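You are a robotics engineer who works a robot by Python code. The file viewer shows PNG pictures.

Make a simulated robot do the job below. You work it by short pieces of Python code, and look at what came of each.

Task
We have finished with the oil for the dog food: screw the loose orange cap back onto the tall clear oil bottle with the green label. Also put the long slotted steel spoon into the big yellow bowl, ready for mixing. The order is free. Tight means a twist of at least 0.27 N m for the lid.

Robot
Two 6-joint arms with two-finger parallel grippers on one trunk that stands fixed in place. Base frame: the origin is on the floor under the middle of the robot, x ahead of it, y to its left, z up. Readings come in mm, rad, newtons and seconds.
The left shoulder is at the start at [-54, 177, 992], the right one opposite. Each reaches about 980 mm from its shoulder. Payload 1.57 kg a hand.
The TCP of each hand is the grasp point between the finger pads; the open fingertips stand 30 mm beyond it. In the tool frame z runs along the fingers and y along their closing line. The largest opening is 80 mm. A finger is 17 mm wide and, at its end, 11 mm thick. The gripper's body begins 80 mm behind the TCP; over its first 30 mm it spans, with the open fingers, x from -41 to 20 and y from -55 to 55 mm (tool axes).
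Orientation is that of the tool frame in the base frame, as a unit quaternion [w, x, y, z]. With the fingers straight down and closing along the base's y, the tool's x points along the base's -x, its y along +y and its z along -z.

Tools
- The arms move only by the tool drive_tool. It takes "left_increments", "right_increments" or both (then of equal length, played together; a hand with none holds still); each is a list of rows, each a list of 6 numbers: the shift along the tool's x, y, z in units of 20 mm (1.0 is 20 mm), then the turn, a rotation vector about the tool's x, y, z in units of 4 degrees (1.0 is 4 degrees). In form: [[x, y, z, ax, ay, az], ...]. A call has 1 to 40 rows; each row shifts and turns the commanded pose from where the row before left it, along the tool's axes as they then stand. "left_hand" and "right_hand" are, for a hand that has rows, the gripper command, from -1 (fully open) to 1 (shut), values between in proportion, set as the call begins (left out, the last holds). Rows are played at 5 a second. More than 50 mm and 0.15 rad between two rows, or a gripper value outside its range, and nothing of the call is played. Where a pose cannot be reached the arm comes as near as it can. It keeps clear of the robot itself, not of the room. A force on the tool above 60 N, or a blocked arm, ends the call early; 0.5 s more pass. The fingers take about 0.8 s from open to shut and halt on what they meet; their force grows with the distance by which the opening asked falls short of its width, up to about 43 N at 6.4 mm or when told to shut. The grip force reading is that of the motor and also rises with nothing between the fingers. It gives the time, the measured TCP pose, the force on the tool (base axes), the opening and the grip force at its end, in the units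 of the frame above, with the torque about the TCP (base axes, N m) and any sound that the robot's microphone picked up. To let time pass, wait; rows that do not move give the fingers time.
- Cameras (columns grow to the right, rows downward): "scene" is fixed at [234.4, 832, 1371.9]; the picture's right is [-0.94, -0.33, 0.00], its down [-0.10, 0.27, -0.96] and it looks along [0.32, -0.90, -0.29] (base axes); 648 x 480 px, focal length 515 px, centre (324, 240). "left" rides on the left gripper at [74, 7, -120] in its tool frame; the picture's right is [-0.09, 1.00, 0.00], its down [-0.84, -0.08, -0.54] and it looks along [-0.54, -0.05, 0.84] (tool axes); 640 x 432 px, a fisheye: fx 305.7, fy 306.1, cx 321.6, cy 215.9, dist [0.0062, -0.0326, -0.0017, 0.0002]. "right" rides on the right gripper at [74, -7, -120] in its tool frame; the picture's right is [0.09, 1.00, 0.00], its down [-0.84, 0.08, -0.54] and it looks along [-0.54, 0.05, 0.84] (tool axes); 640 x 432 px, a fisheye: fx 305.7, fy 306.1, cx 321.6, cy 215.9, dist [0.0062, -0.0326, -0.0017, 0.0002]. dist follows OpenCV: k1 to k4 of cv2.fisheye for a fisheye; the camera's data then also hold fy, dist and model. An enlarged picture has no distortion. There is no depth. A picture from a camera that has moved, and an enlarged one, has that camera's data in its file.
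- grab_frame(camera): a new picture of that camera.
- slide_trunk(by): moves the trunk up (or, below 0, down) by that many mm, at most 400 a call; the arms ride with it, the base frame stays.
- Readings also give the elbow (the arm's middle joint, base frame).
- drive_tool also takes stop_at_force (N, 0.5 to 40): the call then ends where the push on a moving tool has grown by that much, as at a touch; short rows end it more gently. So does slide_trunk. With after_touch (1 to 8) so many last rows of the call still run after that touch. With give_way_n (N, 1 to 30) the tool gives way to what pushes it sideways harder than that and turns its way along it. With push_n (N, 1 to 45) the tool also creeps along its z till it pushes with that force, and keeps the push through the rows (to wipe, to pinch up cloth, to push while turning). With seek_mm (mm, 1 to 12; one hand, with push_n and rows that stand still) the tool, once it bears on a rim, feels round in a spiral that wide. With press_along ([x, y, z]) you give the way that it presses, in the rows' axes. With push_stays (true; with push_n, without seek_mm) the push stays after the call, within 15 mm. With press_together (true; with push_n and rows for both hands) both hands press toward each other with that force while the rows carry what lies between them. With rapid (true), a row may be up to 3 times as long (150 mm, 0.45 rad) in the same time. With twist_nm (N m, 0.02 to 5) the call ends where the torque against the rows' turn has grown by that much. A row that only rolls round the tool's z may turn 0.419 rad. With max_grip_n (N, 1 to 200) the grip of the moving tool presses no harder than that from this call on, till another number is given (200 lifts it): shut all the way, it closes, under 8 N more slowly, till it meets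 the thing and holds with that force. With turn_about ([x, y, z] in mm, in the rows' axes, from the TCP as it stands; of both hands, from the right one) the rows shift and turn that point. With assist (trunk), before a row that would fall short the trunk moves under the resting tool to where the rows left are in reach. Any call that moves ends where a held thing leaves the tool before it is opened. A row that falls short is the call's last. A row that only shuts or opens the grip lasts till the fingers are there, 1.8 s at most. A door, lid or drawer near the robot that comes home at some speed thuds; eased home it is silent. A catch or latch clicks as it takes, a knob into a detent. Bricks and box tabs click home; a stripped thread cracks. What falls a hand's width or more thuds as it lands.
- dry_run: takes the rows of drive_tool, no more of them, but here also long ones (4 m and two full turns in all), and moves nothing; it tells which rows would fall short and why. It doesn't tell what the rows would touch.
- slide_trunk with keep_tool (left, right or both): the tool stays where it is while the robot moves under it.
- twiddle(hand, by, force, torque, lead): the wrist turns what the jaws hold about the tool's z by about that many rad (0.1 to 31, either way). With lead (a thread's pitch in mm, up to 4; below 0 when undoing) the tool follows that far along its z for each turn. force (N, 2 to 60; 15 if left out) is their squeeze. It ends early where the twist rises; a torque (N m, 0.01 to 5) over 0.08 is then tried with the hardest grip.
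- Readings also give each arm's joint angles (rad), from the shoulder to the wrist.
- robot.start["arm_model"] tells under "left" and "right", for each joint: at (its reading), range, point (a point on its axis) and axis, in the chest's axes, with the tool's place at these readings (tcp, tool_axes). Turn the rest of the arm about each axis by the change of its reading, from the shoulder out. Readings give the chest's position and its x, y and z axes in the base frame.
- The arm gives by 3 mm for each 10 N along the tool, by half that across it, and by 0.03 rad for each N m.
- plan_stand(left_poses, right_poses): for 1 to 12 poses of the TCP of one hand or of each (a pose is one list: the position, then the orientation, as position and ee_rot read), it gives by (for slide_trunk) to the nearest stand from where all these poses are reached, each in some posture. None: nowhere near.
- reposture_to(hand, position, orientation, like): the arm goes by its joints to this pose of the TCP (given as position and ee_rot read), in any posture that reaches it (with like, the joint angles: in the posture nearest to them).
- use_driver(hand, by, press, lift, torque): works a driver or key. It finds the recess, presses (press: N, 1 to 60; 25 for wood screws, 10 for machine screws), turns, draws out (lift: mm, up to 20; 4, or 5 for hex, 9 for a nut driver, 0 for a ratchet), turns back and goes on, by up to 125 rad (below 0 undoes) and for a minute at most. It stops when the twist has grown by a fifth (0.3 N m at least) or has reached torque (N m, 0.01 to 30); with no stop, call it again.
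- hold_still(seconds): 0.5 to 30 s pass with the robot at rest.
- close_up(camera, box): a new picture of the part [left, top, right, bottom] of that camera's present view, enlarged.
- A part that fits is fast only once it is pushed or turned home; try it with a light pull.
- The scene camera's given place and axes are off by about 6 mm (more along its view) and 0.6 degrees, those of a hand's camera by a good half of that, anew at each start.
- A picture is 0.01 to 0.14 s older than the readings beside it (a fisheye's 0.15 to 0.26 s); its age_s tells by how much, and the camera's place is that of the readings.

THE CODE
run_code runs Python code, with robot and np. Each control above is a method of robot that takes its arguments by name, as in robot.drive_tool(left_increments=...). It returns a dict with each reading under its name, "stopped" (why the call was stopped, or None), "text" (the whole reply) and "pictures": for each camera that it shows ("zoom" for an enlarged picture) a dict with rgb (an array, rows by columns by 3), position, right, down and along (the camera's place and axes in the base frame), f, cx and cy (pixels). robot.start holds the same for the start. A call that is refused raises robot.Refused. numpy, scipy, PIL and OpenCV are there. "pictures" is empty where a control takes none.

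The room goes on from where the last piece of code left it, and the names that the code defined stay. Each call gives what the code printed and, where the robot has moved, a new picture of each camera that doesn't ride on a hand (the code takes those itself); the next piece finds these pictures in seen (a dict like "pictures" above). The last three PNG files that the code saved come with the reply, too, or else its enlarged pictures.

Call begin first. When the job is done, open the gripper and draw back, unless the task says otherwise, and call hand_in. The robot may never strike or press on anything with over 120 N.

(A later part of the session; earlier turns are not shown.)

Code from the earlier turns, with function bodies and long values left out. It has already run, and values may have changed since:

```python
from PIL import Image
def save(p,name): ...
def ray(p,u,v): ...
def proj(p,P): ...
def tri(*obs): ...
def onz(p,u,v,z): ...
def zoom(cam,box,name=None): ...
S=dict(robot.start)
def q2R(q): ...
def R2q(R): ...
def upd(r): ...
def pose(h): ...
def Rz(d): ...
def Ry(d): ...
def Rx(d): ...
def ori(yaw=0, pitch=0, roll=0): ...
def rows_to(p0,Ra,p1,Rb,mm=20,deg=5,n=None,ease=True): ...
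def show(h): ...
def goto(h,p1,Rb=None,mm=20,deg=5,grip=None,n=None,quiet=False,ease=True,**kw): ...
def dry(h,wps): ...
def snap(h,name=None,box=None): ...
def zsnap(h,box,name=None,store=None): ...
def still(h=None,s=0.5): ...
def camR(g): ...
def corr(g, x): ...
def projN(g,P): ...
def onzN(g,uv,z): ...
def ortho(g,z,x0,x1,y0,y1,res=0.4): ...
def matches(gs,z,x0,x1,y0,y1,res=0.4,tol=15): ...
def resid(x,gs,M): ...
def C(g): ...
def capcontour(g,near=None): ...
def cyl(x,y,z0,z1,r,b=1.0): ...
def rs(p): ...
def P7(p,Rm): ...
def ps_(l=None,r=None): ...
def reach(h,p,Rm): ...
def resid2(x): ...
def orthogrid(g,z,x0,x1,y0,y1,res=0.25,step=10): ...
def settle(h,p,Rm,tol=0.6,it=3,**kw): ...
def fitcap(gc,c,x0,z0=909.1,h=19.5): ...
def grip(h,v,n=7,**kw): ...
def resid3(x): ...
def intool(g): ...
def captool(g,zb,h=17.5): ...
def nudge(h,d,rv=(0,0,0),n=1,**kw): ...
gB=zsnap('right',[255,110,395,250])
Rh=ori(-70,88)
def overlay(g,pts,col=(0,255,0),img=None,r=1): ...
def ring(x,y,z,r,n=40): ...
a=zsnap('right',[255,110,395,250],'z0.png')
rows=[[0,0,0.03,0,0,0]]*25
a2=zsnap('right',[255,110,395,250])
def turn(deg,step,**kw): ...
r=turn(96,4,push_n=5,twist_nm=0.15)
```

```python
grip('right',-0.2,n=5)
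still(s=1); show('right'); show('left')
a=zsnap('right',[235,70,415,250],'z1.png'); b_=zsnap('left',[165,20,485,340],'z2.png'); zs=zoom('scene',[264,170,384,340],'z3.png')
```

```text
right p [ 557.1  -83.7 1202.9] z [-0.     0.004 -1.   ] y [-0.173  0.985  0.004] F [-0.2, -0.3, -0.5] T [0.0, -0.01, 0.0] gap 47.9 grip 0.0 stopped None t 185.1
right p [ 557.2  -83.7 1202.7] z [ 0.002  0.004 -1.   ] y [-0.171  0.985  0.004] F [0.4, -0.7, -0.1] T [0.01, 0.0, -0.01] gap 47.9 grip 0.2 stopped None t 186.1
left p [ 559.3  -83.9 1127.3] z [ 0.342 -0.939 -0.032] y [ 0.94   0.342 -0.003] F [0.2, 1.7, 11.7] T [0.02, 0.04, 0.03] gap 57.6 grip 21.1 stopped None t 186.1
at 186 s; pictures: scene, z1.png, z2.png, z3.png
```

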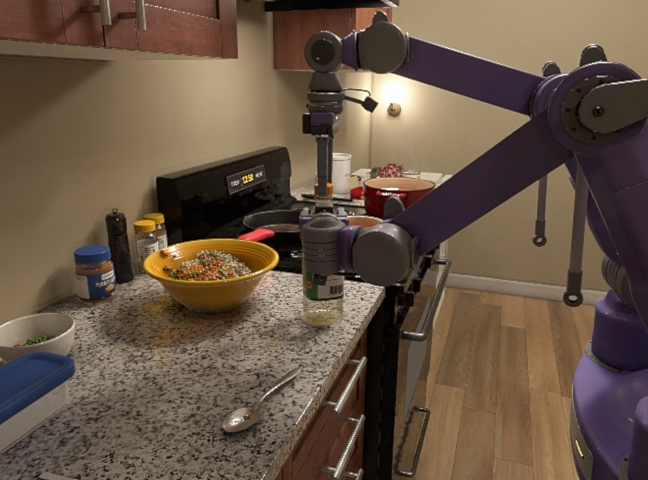

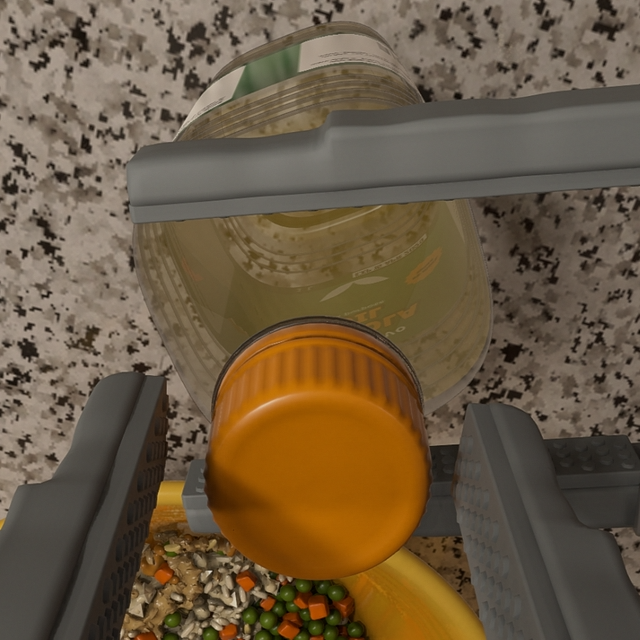

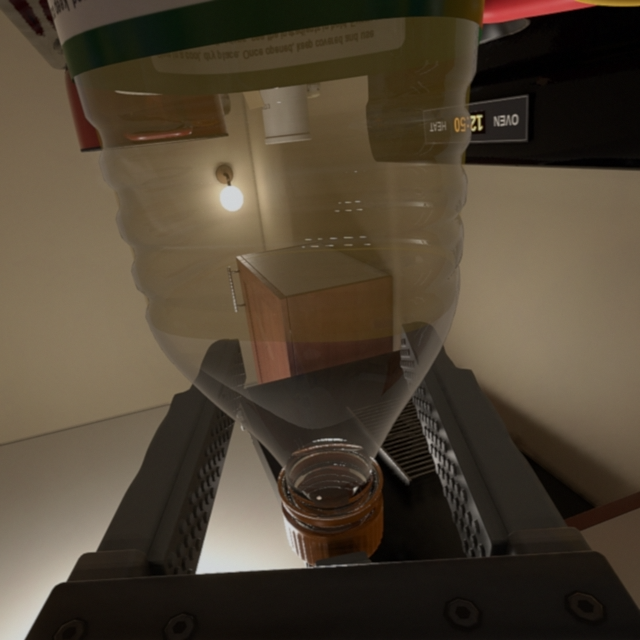

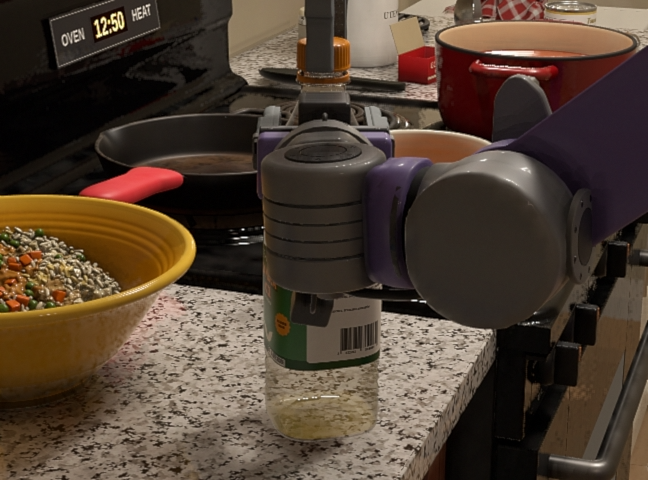

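```python
a=zsnap('right',[255,110,395,250]); print(captool(a,32),captool(gB,32.9))
goto('right',[560.0,-83.3,1204],ori(10),n=2)
still(); a=zsnap('right',[255,110,395,250],'z1.png'); print(captool(a,33))
zs=zoom('scene',[294,160,354,220],'z2.png')
```

```text
(array([-1.48,  6.49, 18.87, 37.24]), np.float64(29.88)) (array([ 0.35,  1.68, 17.37, 18.74]), np.float64(1.69))
right p [ 562.1  -83.7 1201.6] z [-0.     0.004 -1.   ] y [-0.171  0.985  0.004] F [0.5, -0.2, -0.1] T [0.01, -0.01, 0.0] gap 47.9 grip 0.0 stopped None t 187.0
(array([ 5.19,  6.43, 17.07, 46.52]), np.float64(26.38))
at 187 s; pictures: scene, z1.png, z2.png
```

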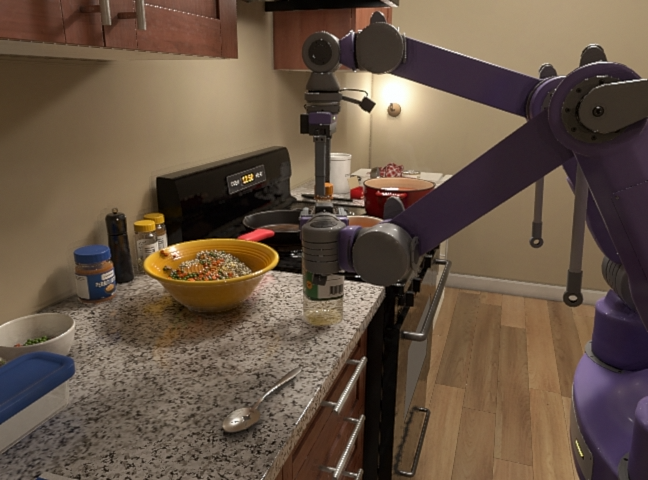

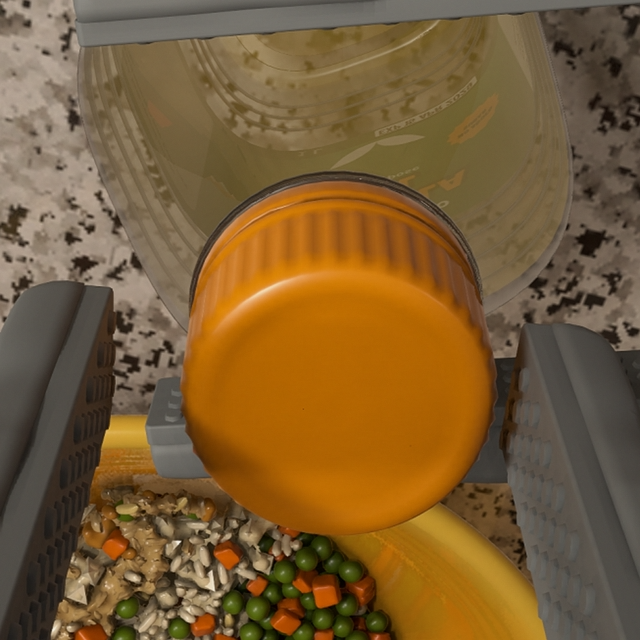

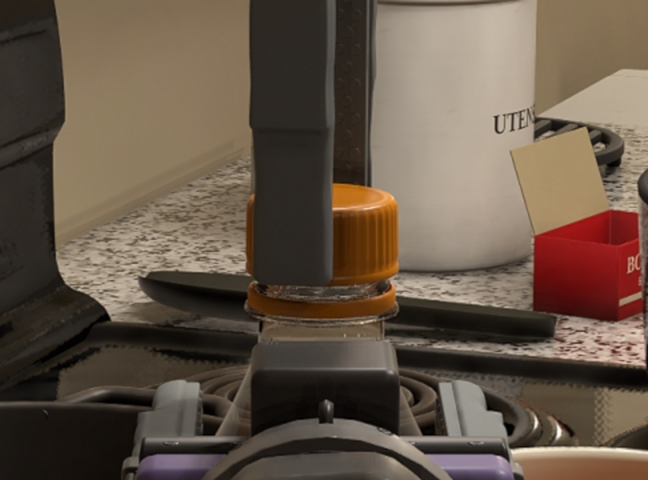

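```python
nudge('right',[-2.3,2.2,2.5],n=3)
still(); show('right'); a=zsnap('right',[255,110,395,250],'z1.png')
zs=zoom('scene',[294,160,354,220],'z2.png')
```

```text
right p [ 560.4  -80.8 1204.4] z [ 0.002  0.004 -1.   ] y [-0.171  0.985  0.004] F [0.1, 1.1, 0.4] T [-0.04, -0.03, 0.0] gap 47.9 grip 0.0 stopped None t 188.2
right p [ 560.6  -80.9 1204.2] z [-0.     0.004 -1.   ] y [-0.171  0.985  0.004] F [-0.9, 0.4, -0.3] T [0.01, 0.04, 0.0] gap 47.9 grip 0.1 stopped None t 188.7
at 189 s; pictures: scene, z1.png, z2.png
```

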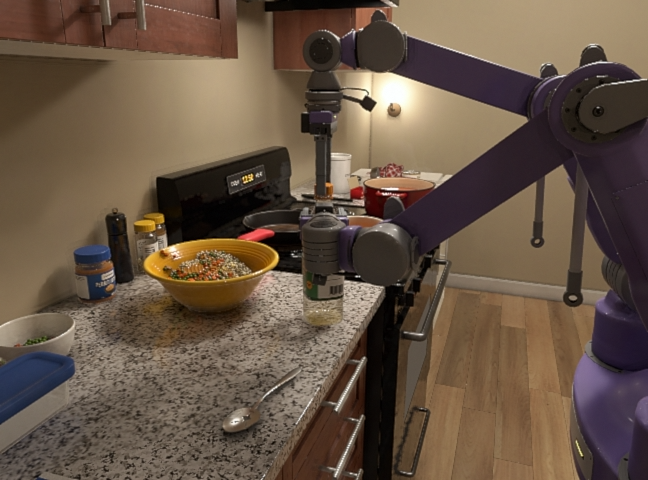

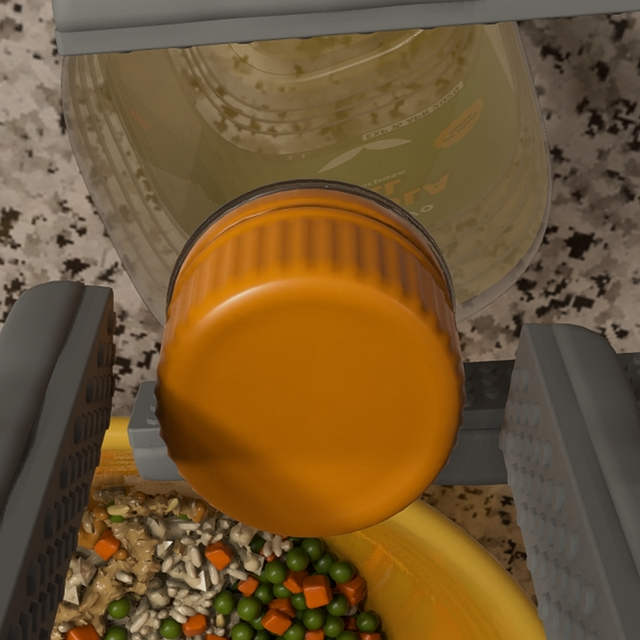

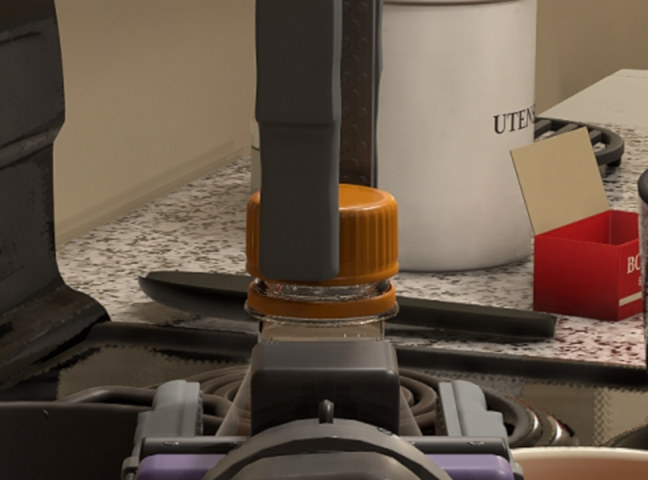

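```python
grip('right',1,n=7,max_grip_n=35)
r=turn(80,4,push_n=4,twist_nm=0.15)
zs1=zoom('scene',[294,160,354,220],'z1.png')
if not r['stopped']:
    r=turn(76,4,push_n=4,twist_nm=0.15)
zs2=zoom('scene',[294,160,354,220],'z2.png')
zs=zoom('scene',[264,170,384,340],'z3.png')
```

```text
right p [ 560.1  -80.7 1205.9] z [-0.002  0.002 -1.   ] y [-0.171  0.985  0.002] F [-1.4, -2.9, 2.0] T [0.01, -0.08, 0.0] gap 35.5 grip 32.2 stopped None t 190.9
right p [ 559.   -83.  1204.3] z [ 0.003  0.001 -1.   ] y [0.937 0.35  0.003] F [0.5, -3.1, 1.5] T [0.04, 0.06, 0.01] gap 35.5 grip 32.9 stopped None t 195.3
   j7 1.386 | left F [0.7, 2.1, 12.6] T [0.1, 0.08, -0.15] gap 57.5 []
right p [ 558.2  -80.3 1204.8] z [-0.003 -0.005 -1.   ] y [ 0.562 -0.827  0.003] F [-1.2, -2.4, 3.8] T [0.02, -0.02, 0.07] gap 35.5 grip 32.2 stopped None t 199.5
   j7 2.716 | left F [1.9, 2.2, 10.5] T [-0.02, 0.06, -0.07] gap 57.6 []
at 199 s; pictures: scene, z1.png, z2.png, z3.png
```

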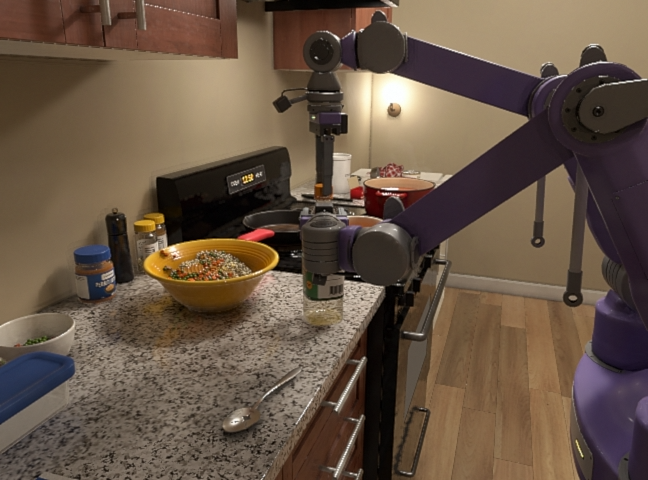

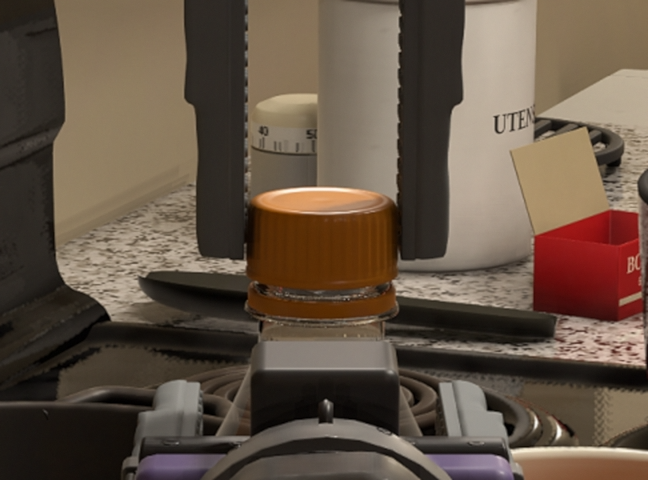

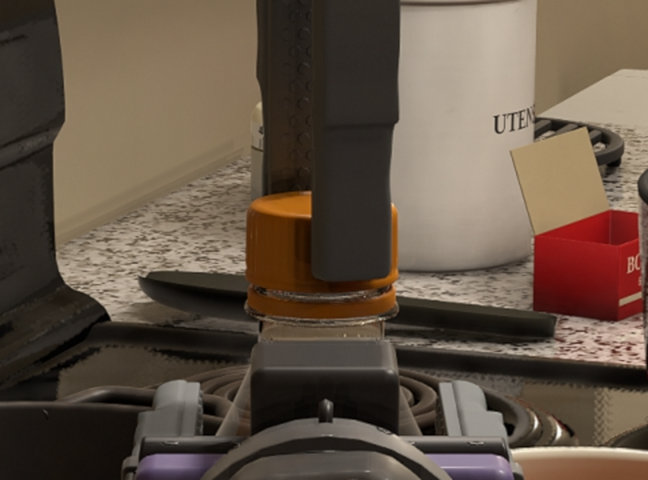

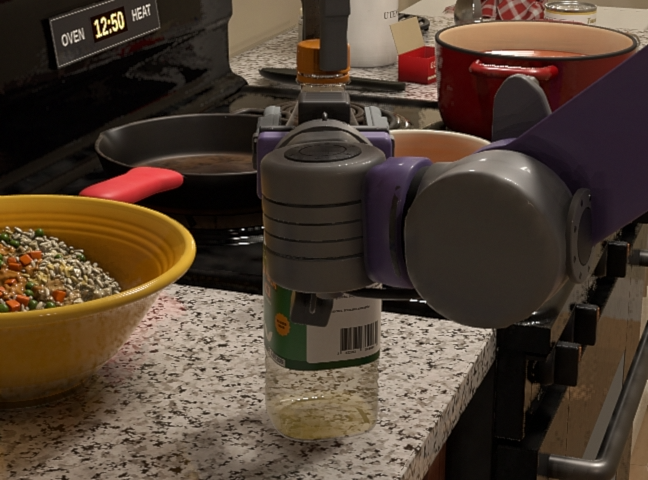

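```python
grip('right',-0.25,n=5)
r=turn(-156,12)
still(); show('right'); a=zsnap('right',[255,110,395,250],'z1.png')
zs=zoom('scene',[294,160,354,220],'z2.png')
```

```text
right p [ 557.9  -80.  1204.8] z [ 0.001 -0.004 -1.   ] y [ 0.562 -0.827  0.004] F [0.1, -0.1, 0.1] T [0.04, 0.02, 0.0] gap 49.6 grip 0.1 stopped None t 201.9
right p [ 559.   -81.5 1203. ] z [ 0.002 -0.002 -1.   ] y [-0.175  0.985 -0.002] F [-0.7, 0.0, -0.1] T [-0.03, 0.0, 0.01] gap 49.6 grip 0.0 stopped None t 205.0
   j7 -0.005 | left F [0.1, 1.8, 12.8] T [0.08, 0.04, 0.0] gap 57.5 []
right p [ 558.7  -81.  1202.8] z [ 0.002  0.    -1.   ] y [-0.173  0.985 -0.   ] F [0.5, 0.7, 0.3] T [0.0, -0.02, 0.0] gap 49.6 grip 0.1 stopped None t 205.5
at 205 s; pictures: scene, z1.png, z2.png
```

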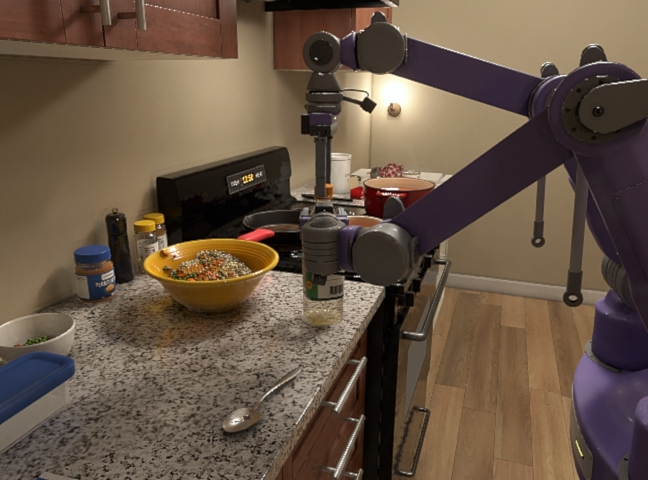

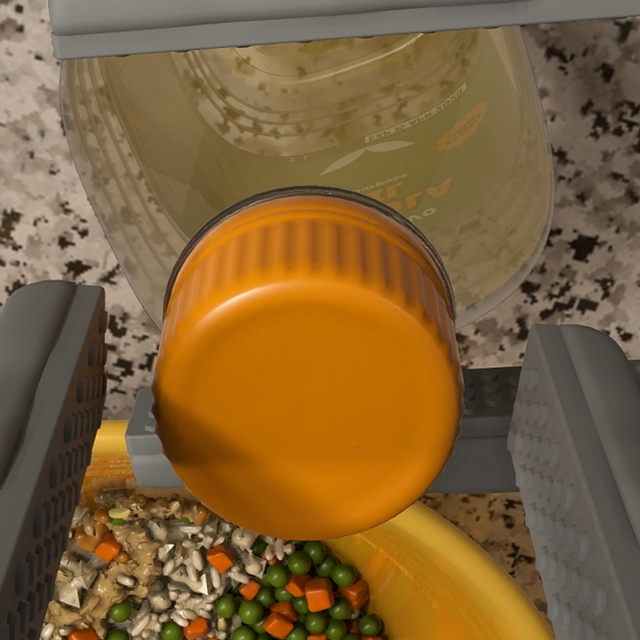

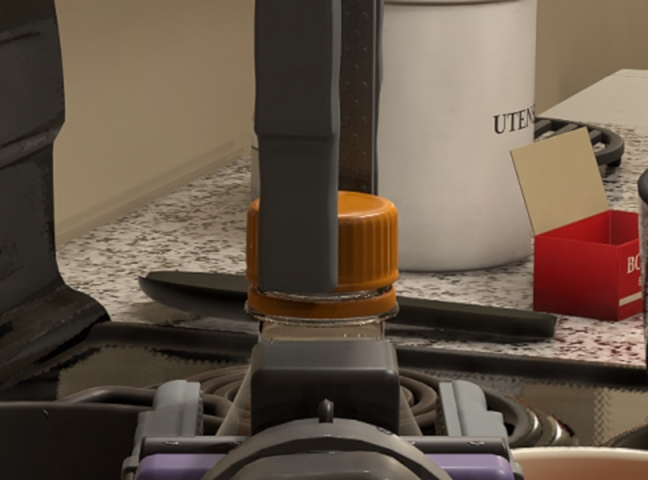

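```python
nudge('right',[0,-0.9,1.5],n=2)
grip('right',1,n=7,max_grip_n=35)
r=turn(75,3,push_n=3,twist_nm=0.15)
zs1=zoom('scene',[294,160,354,220],'z1.png')
if not r['stopped']:
    r=turn(75,3,push_n=3,twist_nm=0.15)
still(s=0.6); show('right'); show('left')
zs2=zoom('scene',[294,160,354,220],'z2.png')
zs=zoom('scene',[264,170,384,340],'z3.png')
```

```text
right p [ 558.1  -81.8 1203.2] z [ 0.002  0.    -1.   ] y [-0.173  0.985 -0.   ] F [0.7, -0.2, -0.9] T [-0.02, 0.02, 0.04] gap 49.6 grip 0.0 stopped None t 206.1
right p [ 558.4  -81.6 1204.1] z [ 0.004 -0.002 -1.   ] y [-0.177  0.984 -0.002] F [0.9, 2.2, -0.8] T [0.04, -0.02, 0.01] gap 35.6 grip 31.6 stopped None t 208.3
right p [ 559.5  -82.1 1202.7] z [ 0.002  0.    -1.   ] y [-0.098  0.995 -0.   ] F [-0.3, 0.2, 2.5] T [0.06, 0.01, -0.11] gap 35.6 grip 31.8 stopped stopped in row 3 (right hand): the torque grew by the amount asked; the commanded pose is now the measured one t 209.4
   j7 0.068 | left F [-0.6, -0.8, -1.5] T [-0.02, 0.05, 0.05] gap 58.1 []
right p [ 559.4  -81.7 1202.7] z [ 0.002  0.    -1.   ] y [-0.098  0.995 -0.   ] F [-0.5, 1.0, 2.6] T [0.07, 0.09, -0.14] gap 35.6 grip 32.0 stopped None t 210.0
left p [ 560.4  -84.7 1128.3] z [ 0.345 -0.938 -0.034] y [ 0.938  0.346 -0.001] F [-1.0, 0.0, -2.4] T [-0.01, -0.01, 0.12] gap 57.7 grip 21.0 stopped None t 210.0
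at 210 s; pictures: scene, z1.png, z2.png, z3.png
```

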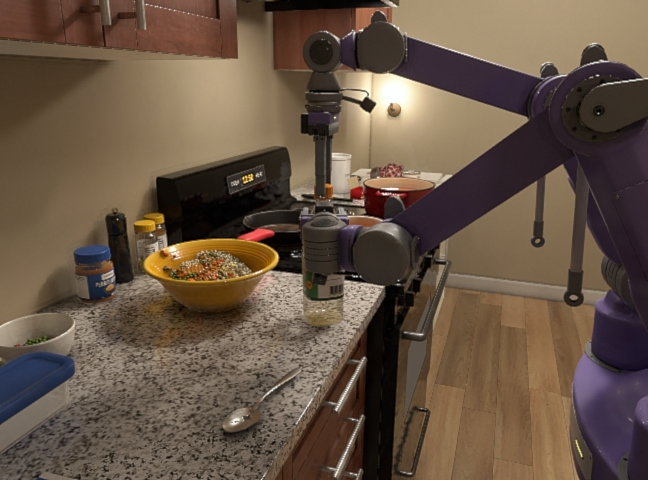

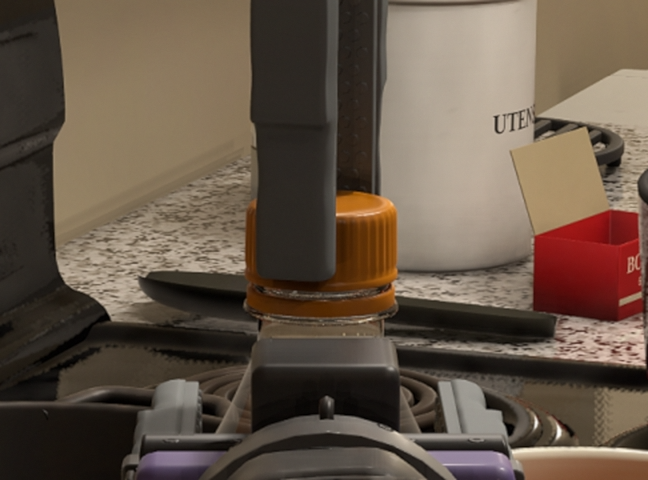

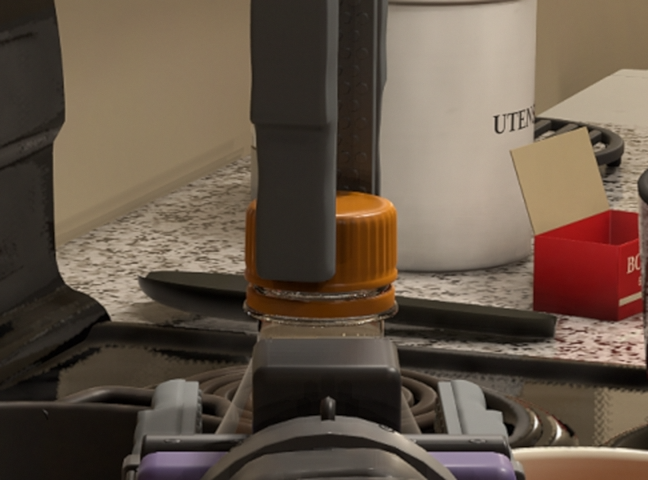

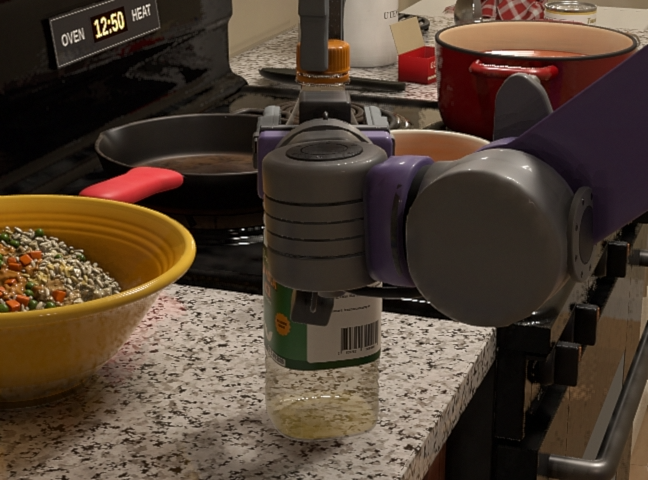

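```python
def stepturn(nmax,lim,step=1.0):
    for i in range(nmax):
        r=upd(robot.drive_tool(right_increments=[[0,0,0.009*step/20,0,0,step/4]]))
        tr=S['right_ft_torque'][2]; tl=S['left_ft_torque'][2]
        snd=[l for l in r['text'].split('\n') if 'sound' in l or 'heard' in l]
        print(i,'j7',S['right_joint angles'][-1],'Tr',tr,'Tl',tl,'F',S['right_contact_force'],'z',S['right_position'][2],snd,r['stopped'] or '')
        if tr>lim or r['stopped']: break
stepturn(20,0.36)
```

```text
0 j7 0.079 Tr 0.07 Tl -0.02 F [0.0, 0.4, 3.2] z 1202.6 [] 
1 j7 0.091 Tr 0.17 Tl -0.12 F [-0.5, 2.1, 1.5] z 1202.5 [] 
2 j7 0.11 Tr 0.21 Tl -0.13 F [0.4, 1.6, 3.0] z 1202.5 [] 
3 j7 0.129 Tr 0.19 Tl -0.17 F [1.6, 0.0, 0.2] z 1202.5 [] 
4 j7 0.147 Tr 0.29 Tl -0.19 F [1.7, -0.3, 1.4] z 1202.5 [] 
5 j7 0.161 Tr 0.25 Tl -0.22 F [1.5, -0.2, 0.5] z 1202.5 [] 
6 j7 0.18 Tr 0.26 Tl -0.2 F [1.2, -0.1, -0.7] z 1202.5 [] 
7 j7 0.197 Tr 0.29 Tl -0.21 F [0.8, -0.9, 0.5] z 1202.5 [] 
8 j7 0.215 Tr 0.29 Tl -0.26 F [0.8, -0.3, -0.2] z 1202.4 [] 
9 j7 0.23 Tr 0.33 Tl -0.24 F [1.0, -0.1, -0.2] z 1202.4 [] 
10 j7 0.25 Tr 0.31 Tl -0.28 F [2.3, -0.1, -0.4] z 1203.7 [] 
11 j7 0.265 Tr 0.38 Tl -0.29 F [3.5, -0.3, -1.1] z 1203.7 []
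at 216 s; pictures: scene
```

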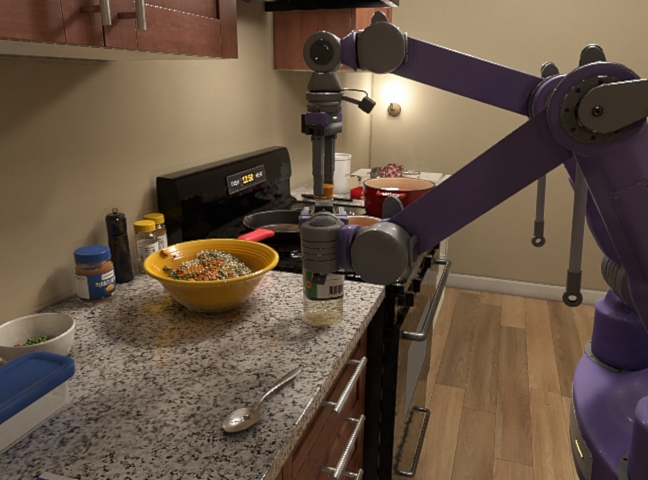

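```python
stepturn(10,0.45)
T=[]
for i in range(4):
    still(s=0.5); T.append((S['right_ft_torque'][2],S['left_ft_torque'][2]))
print(T)
zs2=zoom('scene',[294,160,354,220],'z2.png')
zs=zoom('scene',[264,170,384,340],'z3.png')
b_=zsnap('left',[275,235,385,345],'z1.png')
```

```text
0 j7 0.279 Tr 0.37 Tl -0.31 F [2.0, 0.0, 0.7] z 1203.7 [] 
1 j7 0.295 Tr 0.38 Tl -0.31 F [2.1, -0.5, 0.5] z 1203.6 [] 
2 j7 0.318 Tr 0.35 Tl -0.27 F [1.8, -0.6, -0.2] z 1203.7 [] 
3 j7 0.332 Tr 0.4 Tl -0.3 F [1.5, -1.1, 0.0] z 1203.7 [] 
4 j7 0.349 Tr 0.38 Tl -0.32 F [2.9, -0.5, -1.1] z 1203.7 [] 
5 j7 0.363 Tr 0.39 Tl -0.35 F [0.4, -2.8, -0.3] z 1203.7 [] 
6 j7 0.384 Tr 0.41 Tl -0.33 F [2.3, -1.0, 1.1] z 1203.7 [] 
7 j7 0.407 Tr 0.29 Tl -0.22 F [0.4, 0.2, 0.4] z 1202.2 [] 
8 j7 0.422 Tr 0.22 Tl -0.16 F [0.0, 0.4, 0.2] z 1203.3 [] 
9 j7 0.436 Tr 0.25 Tl -0.15 F [-0.5, 2.2, 0.5] z 1203.3 [] 
[(0.19, -0.13), (0.2, -0.18), (0.17, -0.14), (0.18, -0.18)]
at 224 s; pictures: scene, z2.png, z3.png, z1.png
```

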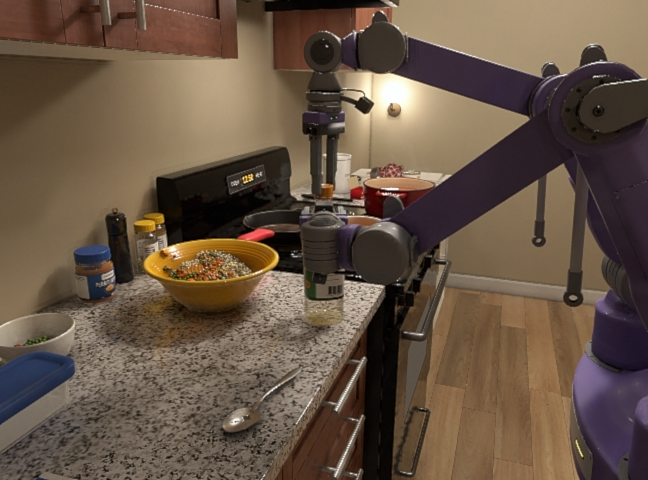

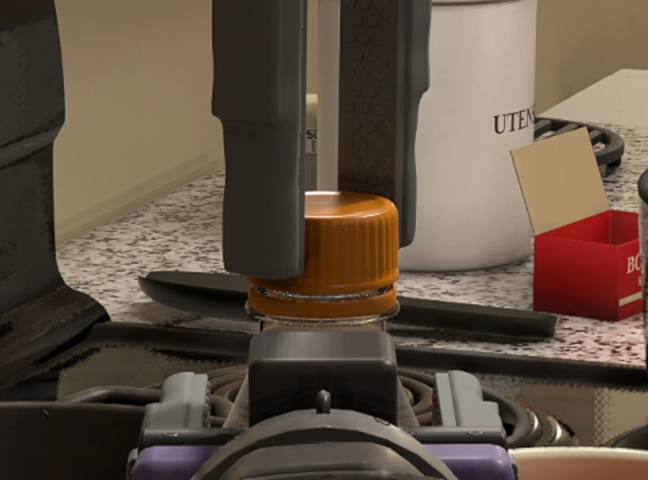

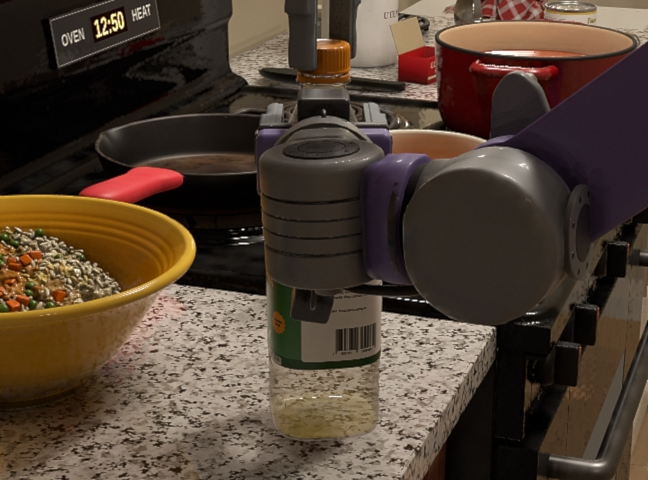

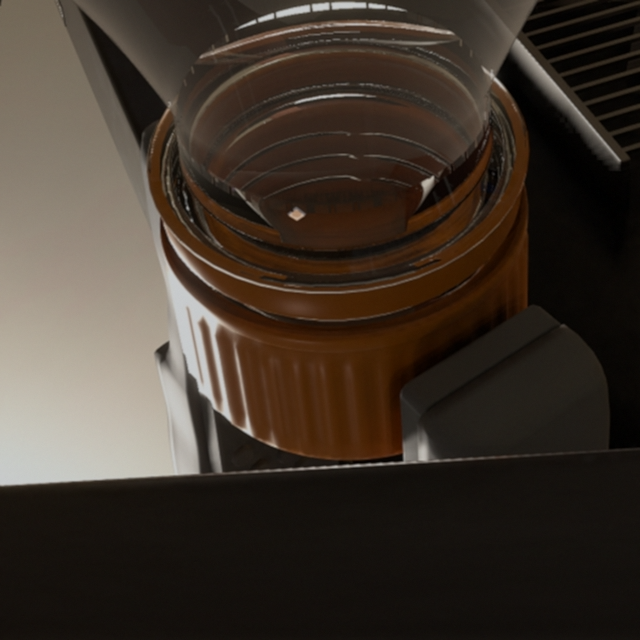

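```python
show('left'); show('right')
print([k for k in S if k not in robot.start])
grip('right',-0.25,n=5)
r=grip('left',-0.95,n=6); print(r['text'])
p,Rm=pose('left')
goto('left',[560.0,-83.6,1121],Rh,n=4)
still(); lb=zsnap('left',[205,100,445,340],'z1.png')
zs=zoom('scene',[284,170,364,260],'z2.png')
a=zsnap('right',[235,70,415,250],'z3.png')
```

```text
left p [ 559.3  -84.3 1129.6] z [ 0.337 -0.941 -0.03 ] y [ 0.941  0.337 -0.011] F [-1.0, -0.3, 7.6] T [-0.01, 0.1, -0.18] gap 55.0 grip 19.3 stopped None t 224.1
right p [ 558.5  -81.7 1203.3] z [ 0.005  0.009 -1.   ] y [0.269 0.963 0.01 ] F [-0.5, 2.1, 0.8] T [0.41, -0.19, 0.18] gap 35.4 grip 31.5 stopped None t 224.1
["left joints allow a turn about the tool's z of", 'left_mean force', 'right_mean force', 'left hand out of reach, approached as far as the arm can', 'right hand out of reach, approached as far as the arm can', "right joints allow a turn about the tool's z of", 'stopped in row 12 (left hand)', 'stopped in row 9 (left hand)', 'stopped in row 11 (right hand)', 'stopped in row 9 (right hand)', 'stopped in row 21 (right hand)', 'stopped in row 3 (right hand)']
right p [ 558.2  -82.4 1203.7] z [ 0.002 -0.    -1.   ] y [0.279 0.96  0.   ] F [-0.6, 0.4, -0.2] T [0.02, 0.01, 0.0] gap 49.5 grip 0.0 stopped None t 225.4
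left p [ 559.6  -84.2 1129. ] z [ 0.341 -0.94  -0.03 ] y [ 0.94   0.341 -0.007] F [0.1, -0.9, -0.3] T [-0.04, 0.01, -0.01] gap 78.0 grip 0.1 stopped None t 227.4
time_s: 227.4
left_position: [559.6, -84.2, 1129.0]
left_ee_rot: [0.569, 0.41, 0.589, -0.402]
left_contact_force: [0.1, -0.9, -0.3]
left_mean force: [-0.08, -0.05, 0.33]
left_ft_torque: [-0.04, 0.01, -0.01]
left_finger_gap: 78.0
left_grip_force: 0.1
left_joint angles: [-0.11, 0.435, 0.0, 2.211, 1.562, 1.11, -1.623]
left_elbow: [147.7, 159.2, 1349.4]
right_position: [559.4, -82.6, 1202.9]
right_ee_rot: [0.001, 0.141, 0.99, 0.0]
right_contact_force: [0.7, -0.5, -0.7]
right_mean force: [0.07, 0.02, -0.02]
right_ft_torque: [0.0, 0.01, -0.01]
right_finger_gap: 49.5
right_grip_force: 0.0
right_joint angles: [-0.169, 0.492, 0.0, 1.213, -0.012, 1.504, 0.452]
right_elbow: [164.6, -149.0, 1339.2]
left joints allow a turn about the tool's z of: [1.222, -4.538]
trunk travel left (down, up): [-328.0, 0.0]
chest position: [-48.4, -0.0, 1050.7]
chest axes: [[0.9977, 0.0, -0.0676], [0.0, 1.0, 0.0], [0.0676, 0.0, 0.9977]]
left p [ 560.2  -85.  1119. ] z [ 0.342 -0.939 -0.039] y [0.94  0.342 0.002] F [1.7, -0.6, -0.4] T [-0.01, -0.02, 0.04] gap 78.0 grip 0.0 stopped None t 228.5
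at 229 s; pictures: scene, z1.png, z2.png, z3.png
```

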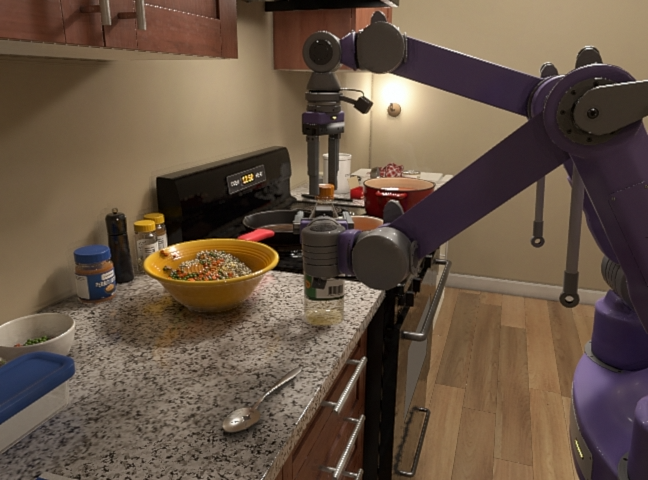

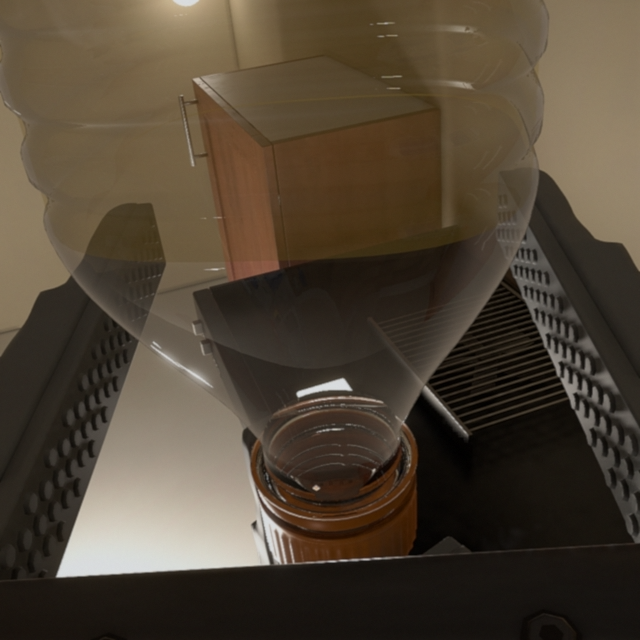

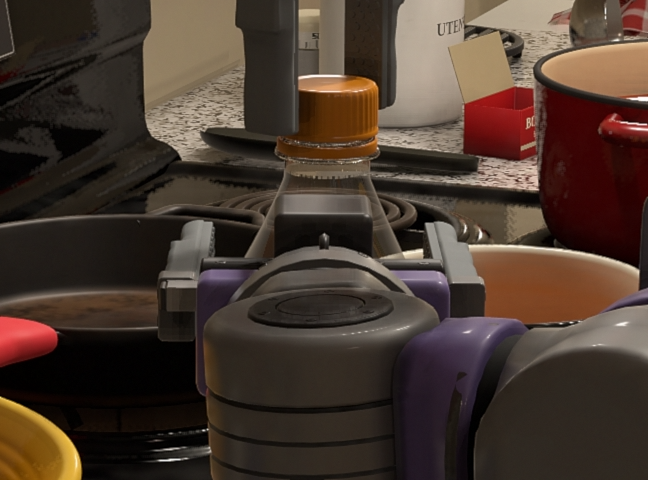

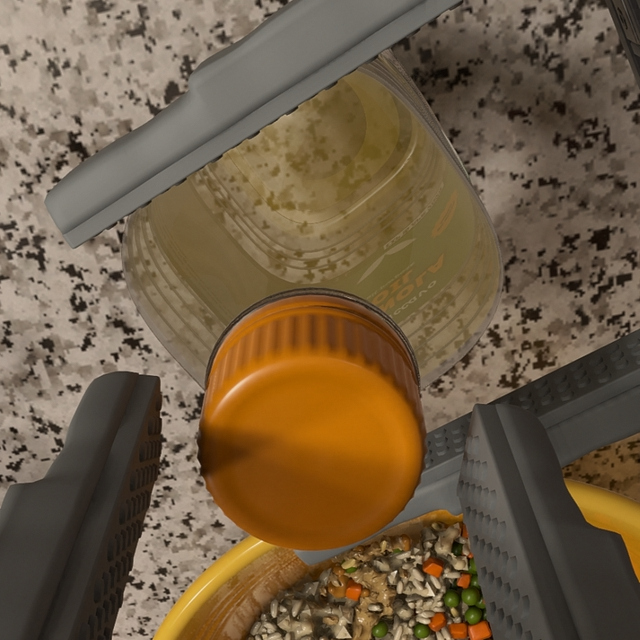

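```python
nudge('left',[-2.8,-0.6,0],rv=(0,0,7),n=4)
still(); 
zs=zoom('scene',[284,170,364,260],'z2.png'); lb=zsnap('left',[205,100,445,340],'z1.png')
```

```text
left p [ 557.3  -84.8 1120.5] z [ 0.453 -0.891 -0.036] y [0.891 0.453 0.003] F [0.6, 0.5, 0.2] T [0.03, -0.01, -0.02] gap 78.0 grip 0.1 stopped None t 230.3
at 231 s; pictures: scene, z2.png, z1.png
```

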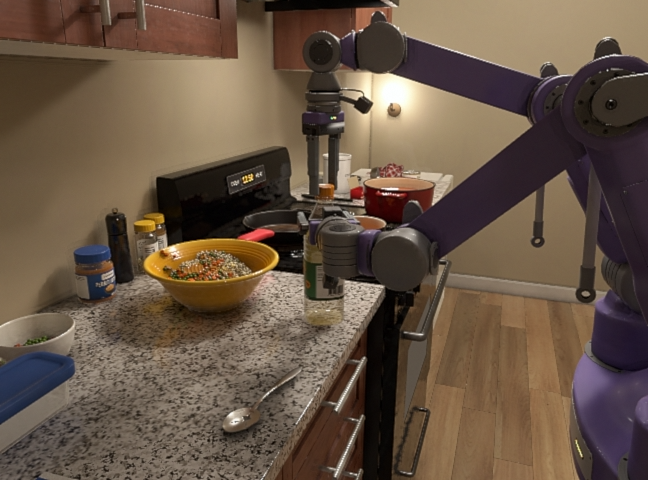

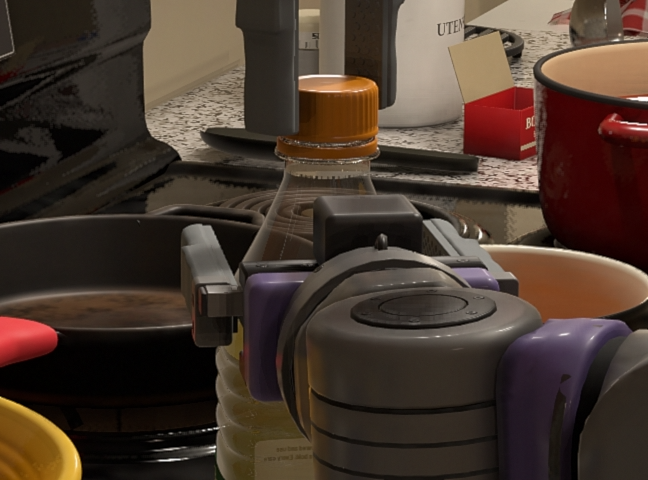

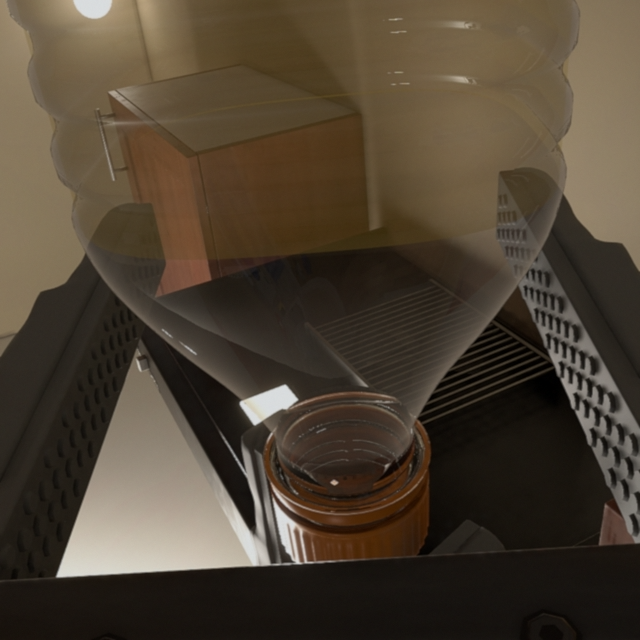

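```python
grip('left',1,n=8,max_grip_n=5)
grip('left',1,n=6,max_grip_n=35)
nudge('left',[0,0,-1.5],n=3)
still(); show('left')
nudge('right',[-1.2,0,0.3],n=2)
grip('right',1,n=7,max_grip_n=35)
a0=zsnap('right',[235,70,415,250]); b0=zsnap('left',[245,205,415,345]); s0=zoom('scene',[284,170,364,340])
def stepturn(nmax,lim,step=1.0):
    for i in range(nmax):
        r=upd(robot.drive_tool(right_increments=[[0,0,0.009*step/20,0,0,step/4]]))
        tr=S['right_ft_torque'][2]; tl=S['left_ft_torque'][2]
        extra=[l for l in r['text'].split('\n') if not l.startswith(('left','right','time','trunk','chest'))]
        print(i,'j7',S['right_joint angles'][-1],'Tr',tr,'Tl',tl,'F',S['right_contact_force'],'zl',S['left_position'][2],'gapL',S['left_finger_gap'],extra)
        if tr>lim or r['stopped']: break
stepturn(10,0.42,0.7)
a1=zsnap('right',[235,70,415,250]); b1=zsnap('left',[245,205,415,345]); s1=zoom('scene',[284,170,364,340])
Image.fromarray(np.hstack([b0['rgb'],b1['rgb']])).save('z1.png'); Image.fromarray(np.hstack([s0['rgb'],s1['rgb']])).save('z2.png')
```

```text
left p [ 557.2  -84.7 1118.6] z [ 0.45  -0.892 -0.038] y [0.893 0.451 0.002] F [1.8, 0.5, -0.1] T [-0.01, -0.03, -0.02] gap 63.9 grip 8.8 stopped None t 233.5
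left p [ 557.2  -84.7 1118.6] z [ 0.453 -0.891 -0.039] y [0.891 0.453 0.001] F [-1.2, 0.5, 0.5] T [-0.03, 0.05, 0.06] gap 62.3 grip 33.4 stopped None t 234.8
left p [ 557.2  -84.7 1118.6] z [ 0.452 -0.891 -0.04 ] y [0.892 0.452 0.002] F [0.8, 0.6, 3.6] T [0.07, 0.03, -0.01] gap 62.3 grip 33.0 stopped None t 235.6
left p [ 557.2  -84.7 1118.5] z [ 0.455 -0.89  -0.041] y [0.89  0.455 0.002] F [0.7, 0.4, 5.2] T [0.01, -0.04, -0.01] gap 62.3 grip 32.8 stopped None t 236.1
right p [ 557.2  -81.3 1202.4] z [ 0.002 -0.    -1.   ] y [0.279 0.96  0.   ] F [0.0, 0.1, -0.8] T [-0.02, 0.02, 0.04] gap 49.5 grip 0.0 stopped None t 236.7
right p [ 557.2  -81.6 1202.5] z [ 0.  0. -1.] y [0.279 0.96  0.   ] F [-1.2, -0.8, -0.1] T [0.0, 0.04, -0.01] gap 35.5 grip 30.7 stopped None t 238.9
0 j7 0.457 Tr 0.14 Tl -0.09 F [-2.3, -1.3, 0.8] zl 1118.6 gapL 61.9 []
1 j7 0.464 Tr 0.33 Tl -0.25 F [-2.3, -1.0, 0.7] zl 1118.6 gapL 61.9 []
2 j7 0.466 Tr 0.47 Tl -0.37 F [-3.7, -0.5, 0.2] zl 1118.6 gapL 61.9 []
at 240 s; pictures: scene, z1.png, z2.png
```

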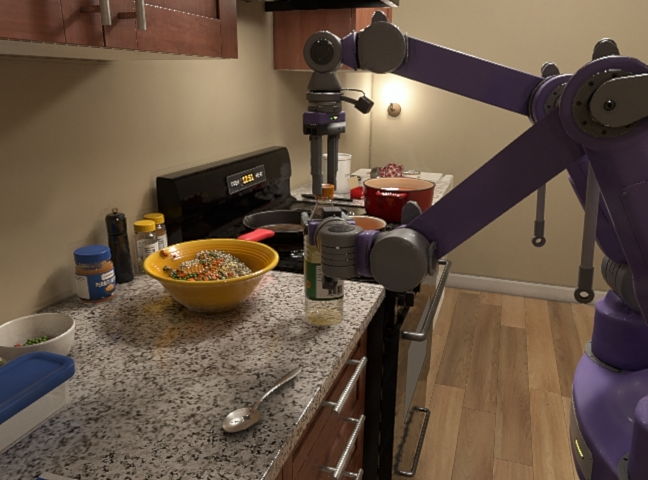

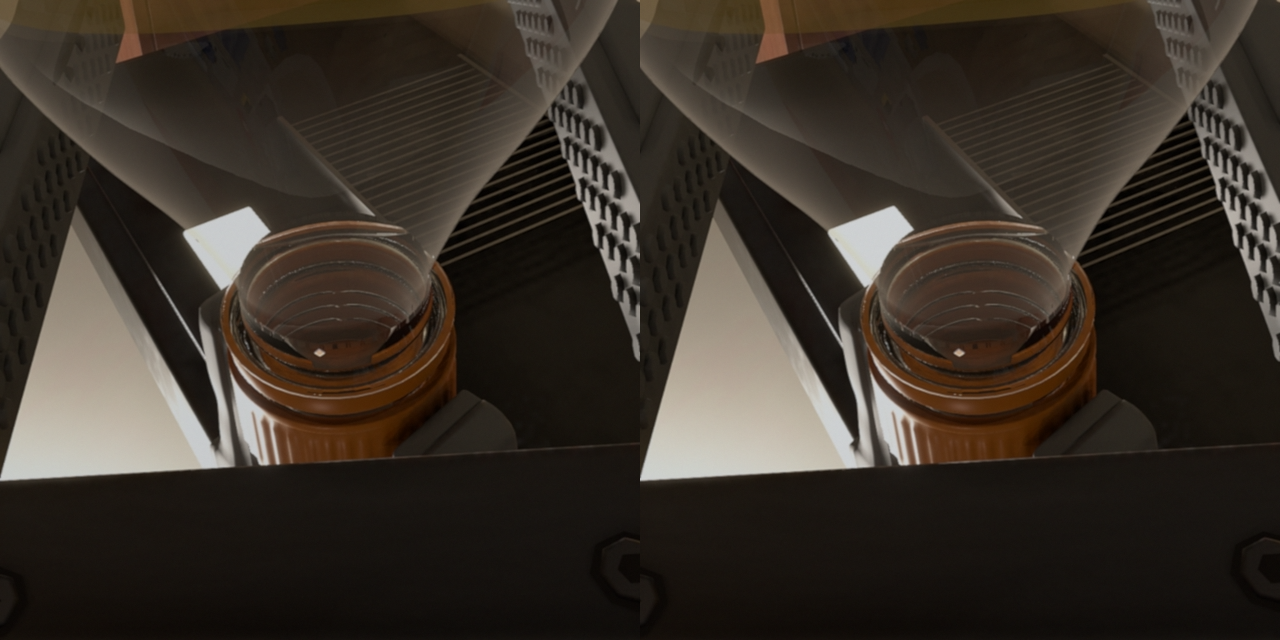

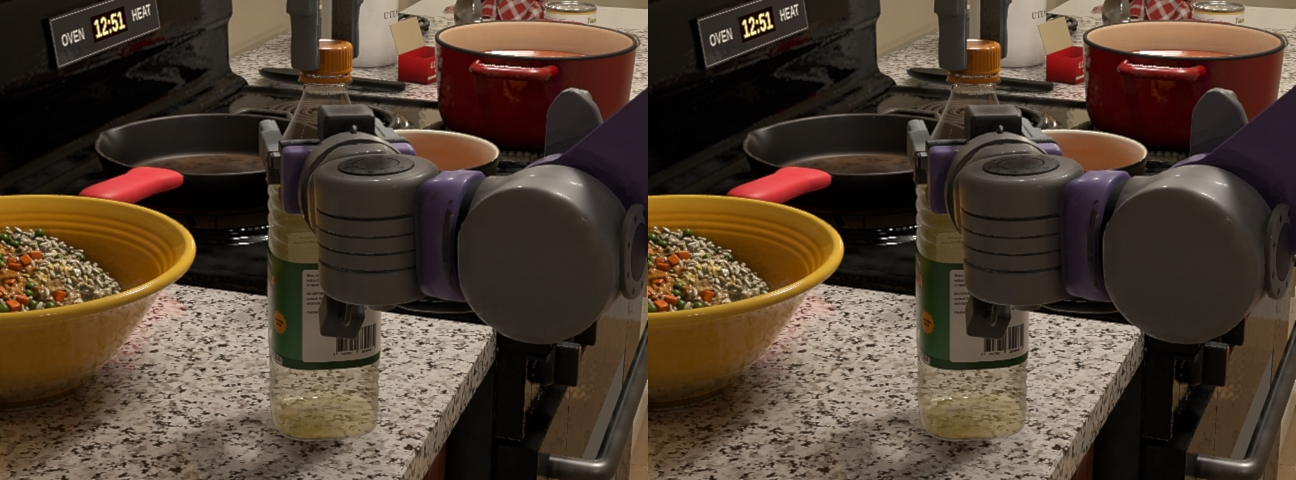

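```python
T=[]
for i in range(2):
    still(s=0.5); T.append((S['right_ft_torque'][2],S['left_ft_torque'][2]))
print(T)
grip('right',-0.5,n=6)
p,Rm=pose('right')
goto('right',[p[0],p[1],1232],Rm,mm=8)
goto('right',[505,-95,1262],Rm,mm=12)
goto('right',[360,-260,1230],ori(0),mm=20,grip=-1)
grip('left',-1,n=6)
p,Rm=pose('left')
goto('left',p+[0,0,8]-Rm[:,2]*10,Rm,n=3)
goto('left',p+[0,0,12]-Rm[:,2]*130,Rm,mm=12)
still()
lb=zsnap('left',[265,130,385,270],'z1.png')
zs=zoom('scene',[294,160,354,220],'z2.png')
```

```text
[(0.39, -0.37), (0.49, -0.42)]
right p [ 557.4  -81.4 1202.6] z [ 0.004  0.001 -1.   ] y [0.31  0.951 0.003] F [0.3, -0.3, 0.5] T [0.02, -0.02, 0.03] gap 59.6 grip 0.1 stopped None t 242.8
right p [ 557.6  -82.3 1233.8] z [ 0.004  0.001 -1.   ] y [0.31  0.951 0.003] F [0.0, 0.0, 0.0] T [0.0, -0.03, 0.04] gap 59.6 grip 0.1 stopped None t 244.0
right p [ 504.4  -93.9 1261.4] z [ 0.004  0.001 -1.   ] y [0.31  0.951 0.003] F [-0.9, -0.1, 0.1] T [-0.03, 0.01, 0.0] gap 59.6 grip 0.0 stopped None t 245.6
right p [ 357.7 -259.2 1229.8] z [ 0.    -0.002 -1.   ] y [ 0.     1.    -0.002] F [0.1, 0.2, 0.2] T [0.0, -0.03, -0.02] gap 79.5 grip 0.1 stopped None t 248.5
left p [ 557.2  -84.5 1118.7] z [ 0.45  -0.892 -0.038] y [0.893 0.451 0.002] F [1.0, -0.3, 0.0] T [0.01, 0.0, -0.01] gap 79.9 grip 0.0 stopped None t 250.4
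left p [ 553.2  -76.2 1126.2] z [ 0.45  -0.892 -0.038] y [0.893 0.451 0.002] F [0.5, 0.4, 0.1] T [0.01, 0.02, 0.0] gap 79.9 grip 0.0 stopped None t 251.5
left p [ 497.6   30.2 1135.6] z [ 0.455 -0.89  -0.041] y [0.89  0.455 0.002] F [0.9, 0.4, 0.2] T [0.0, -0.03, 0.02] gap 79.9 grip 0.1 stopped None t 254.1
at 255 s; pictures: scene, z1.png, z2.png
```

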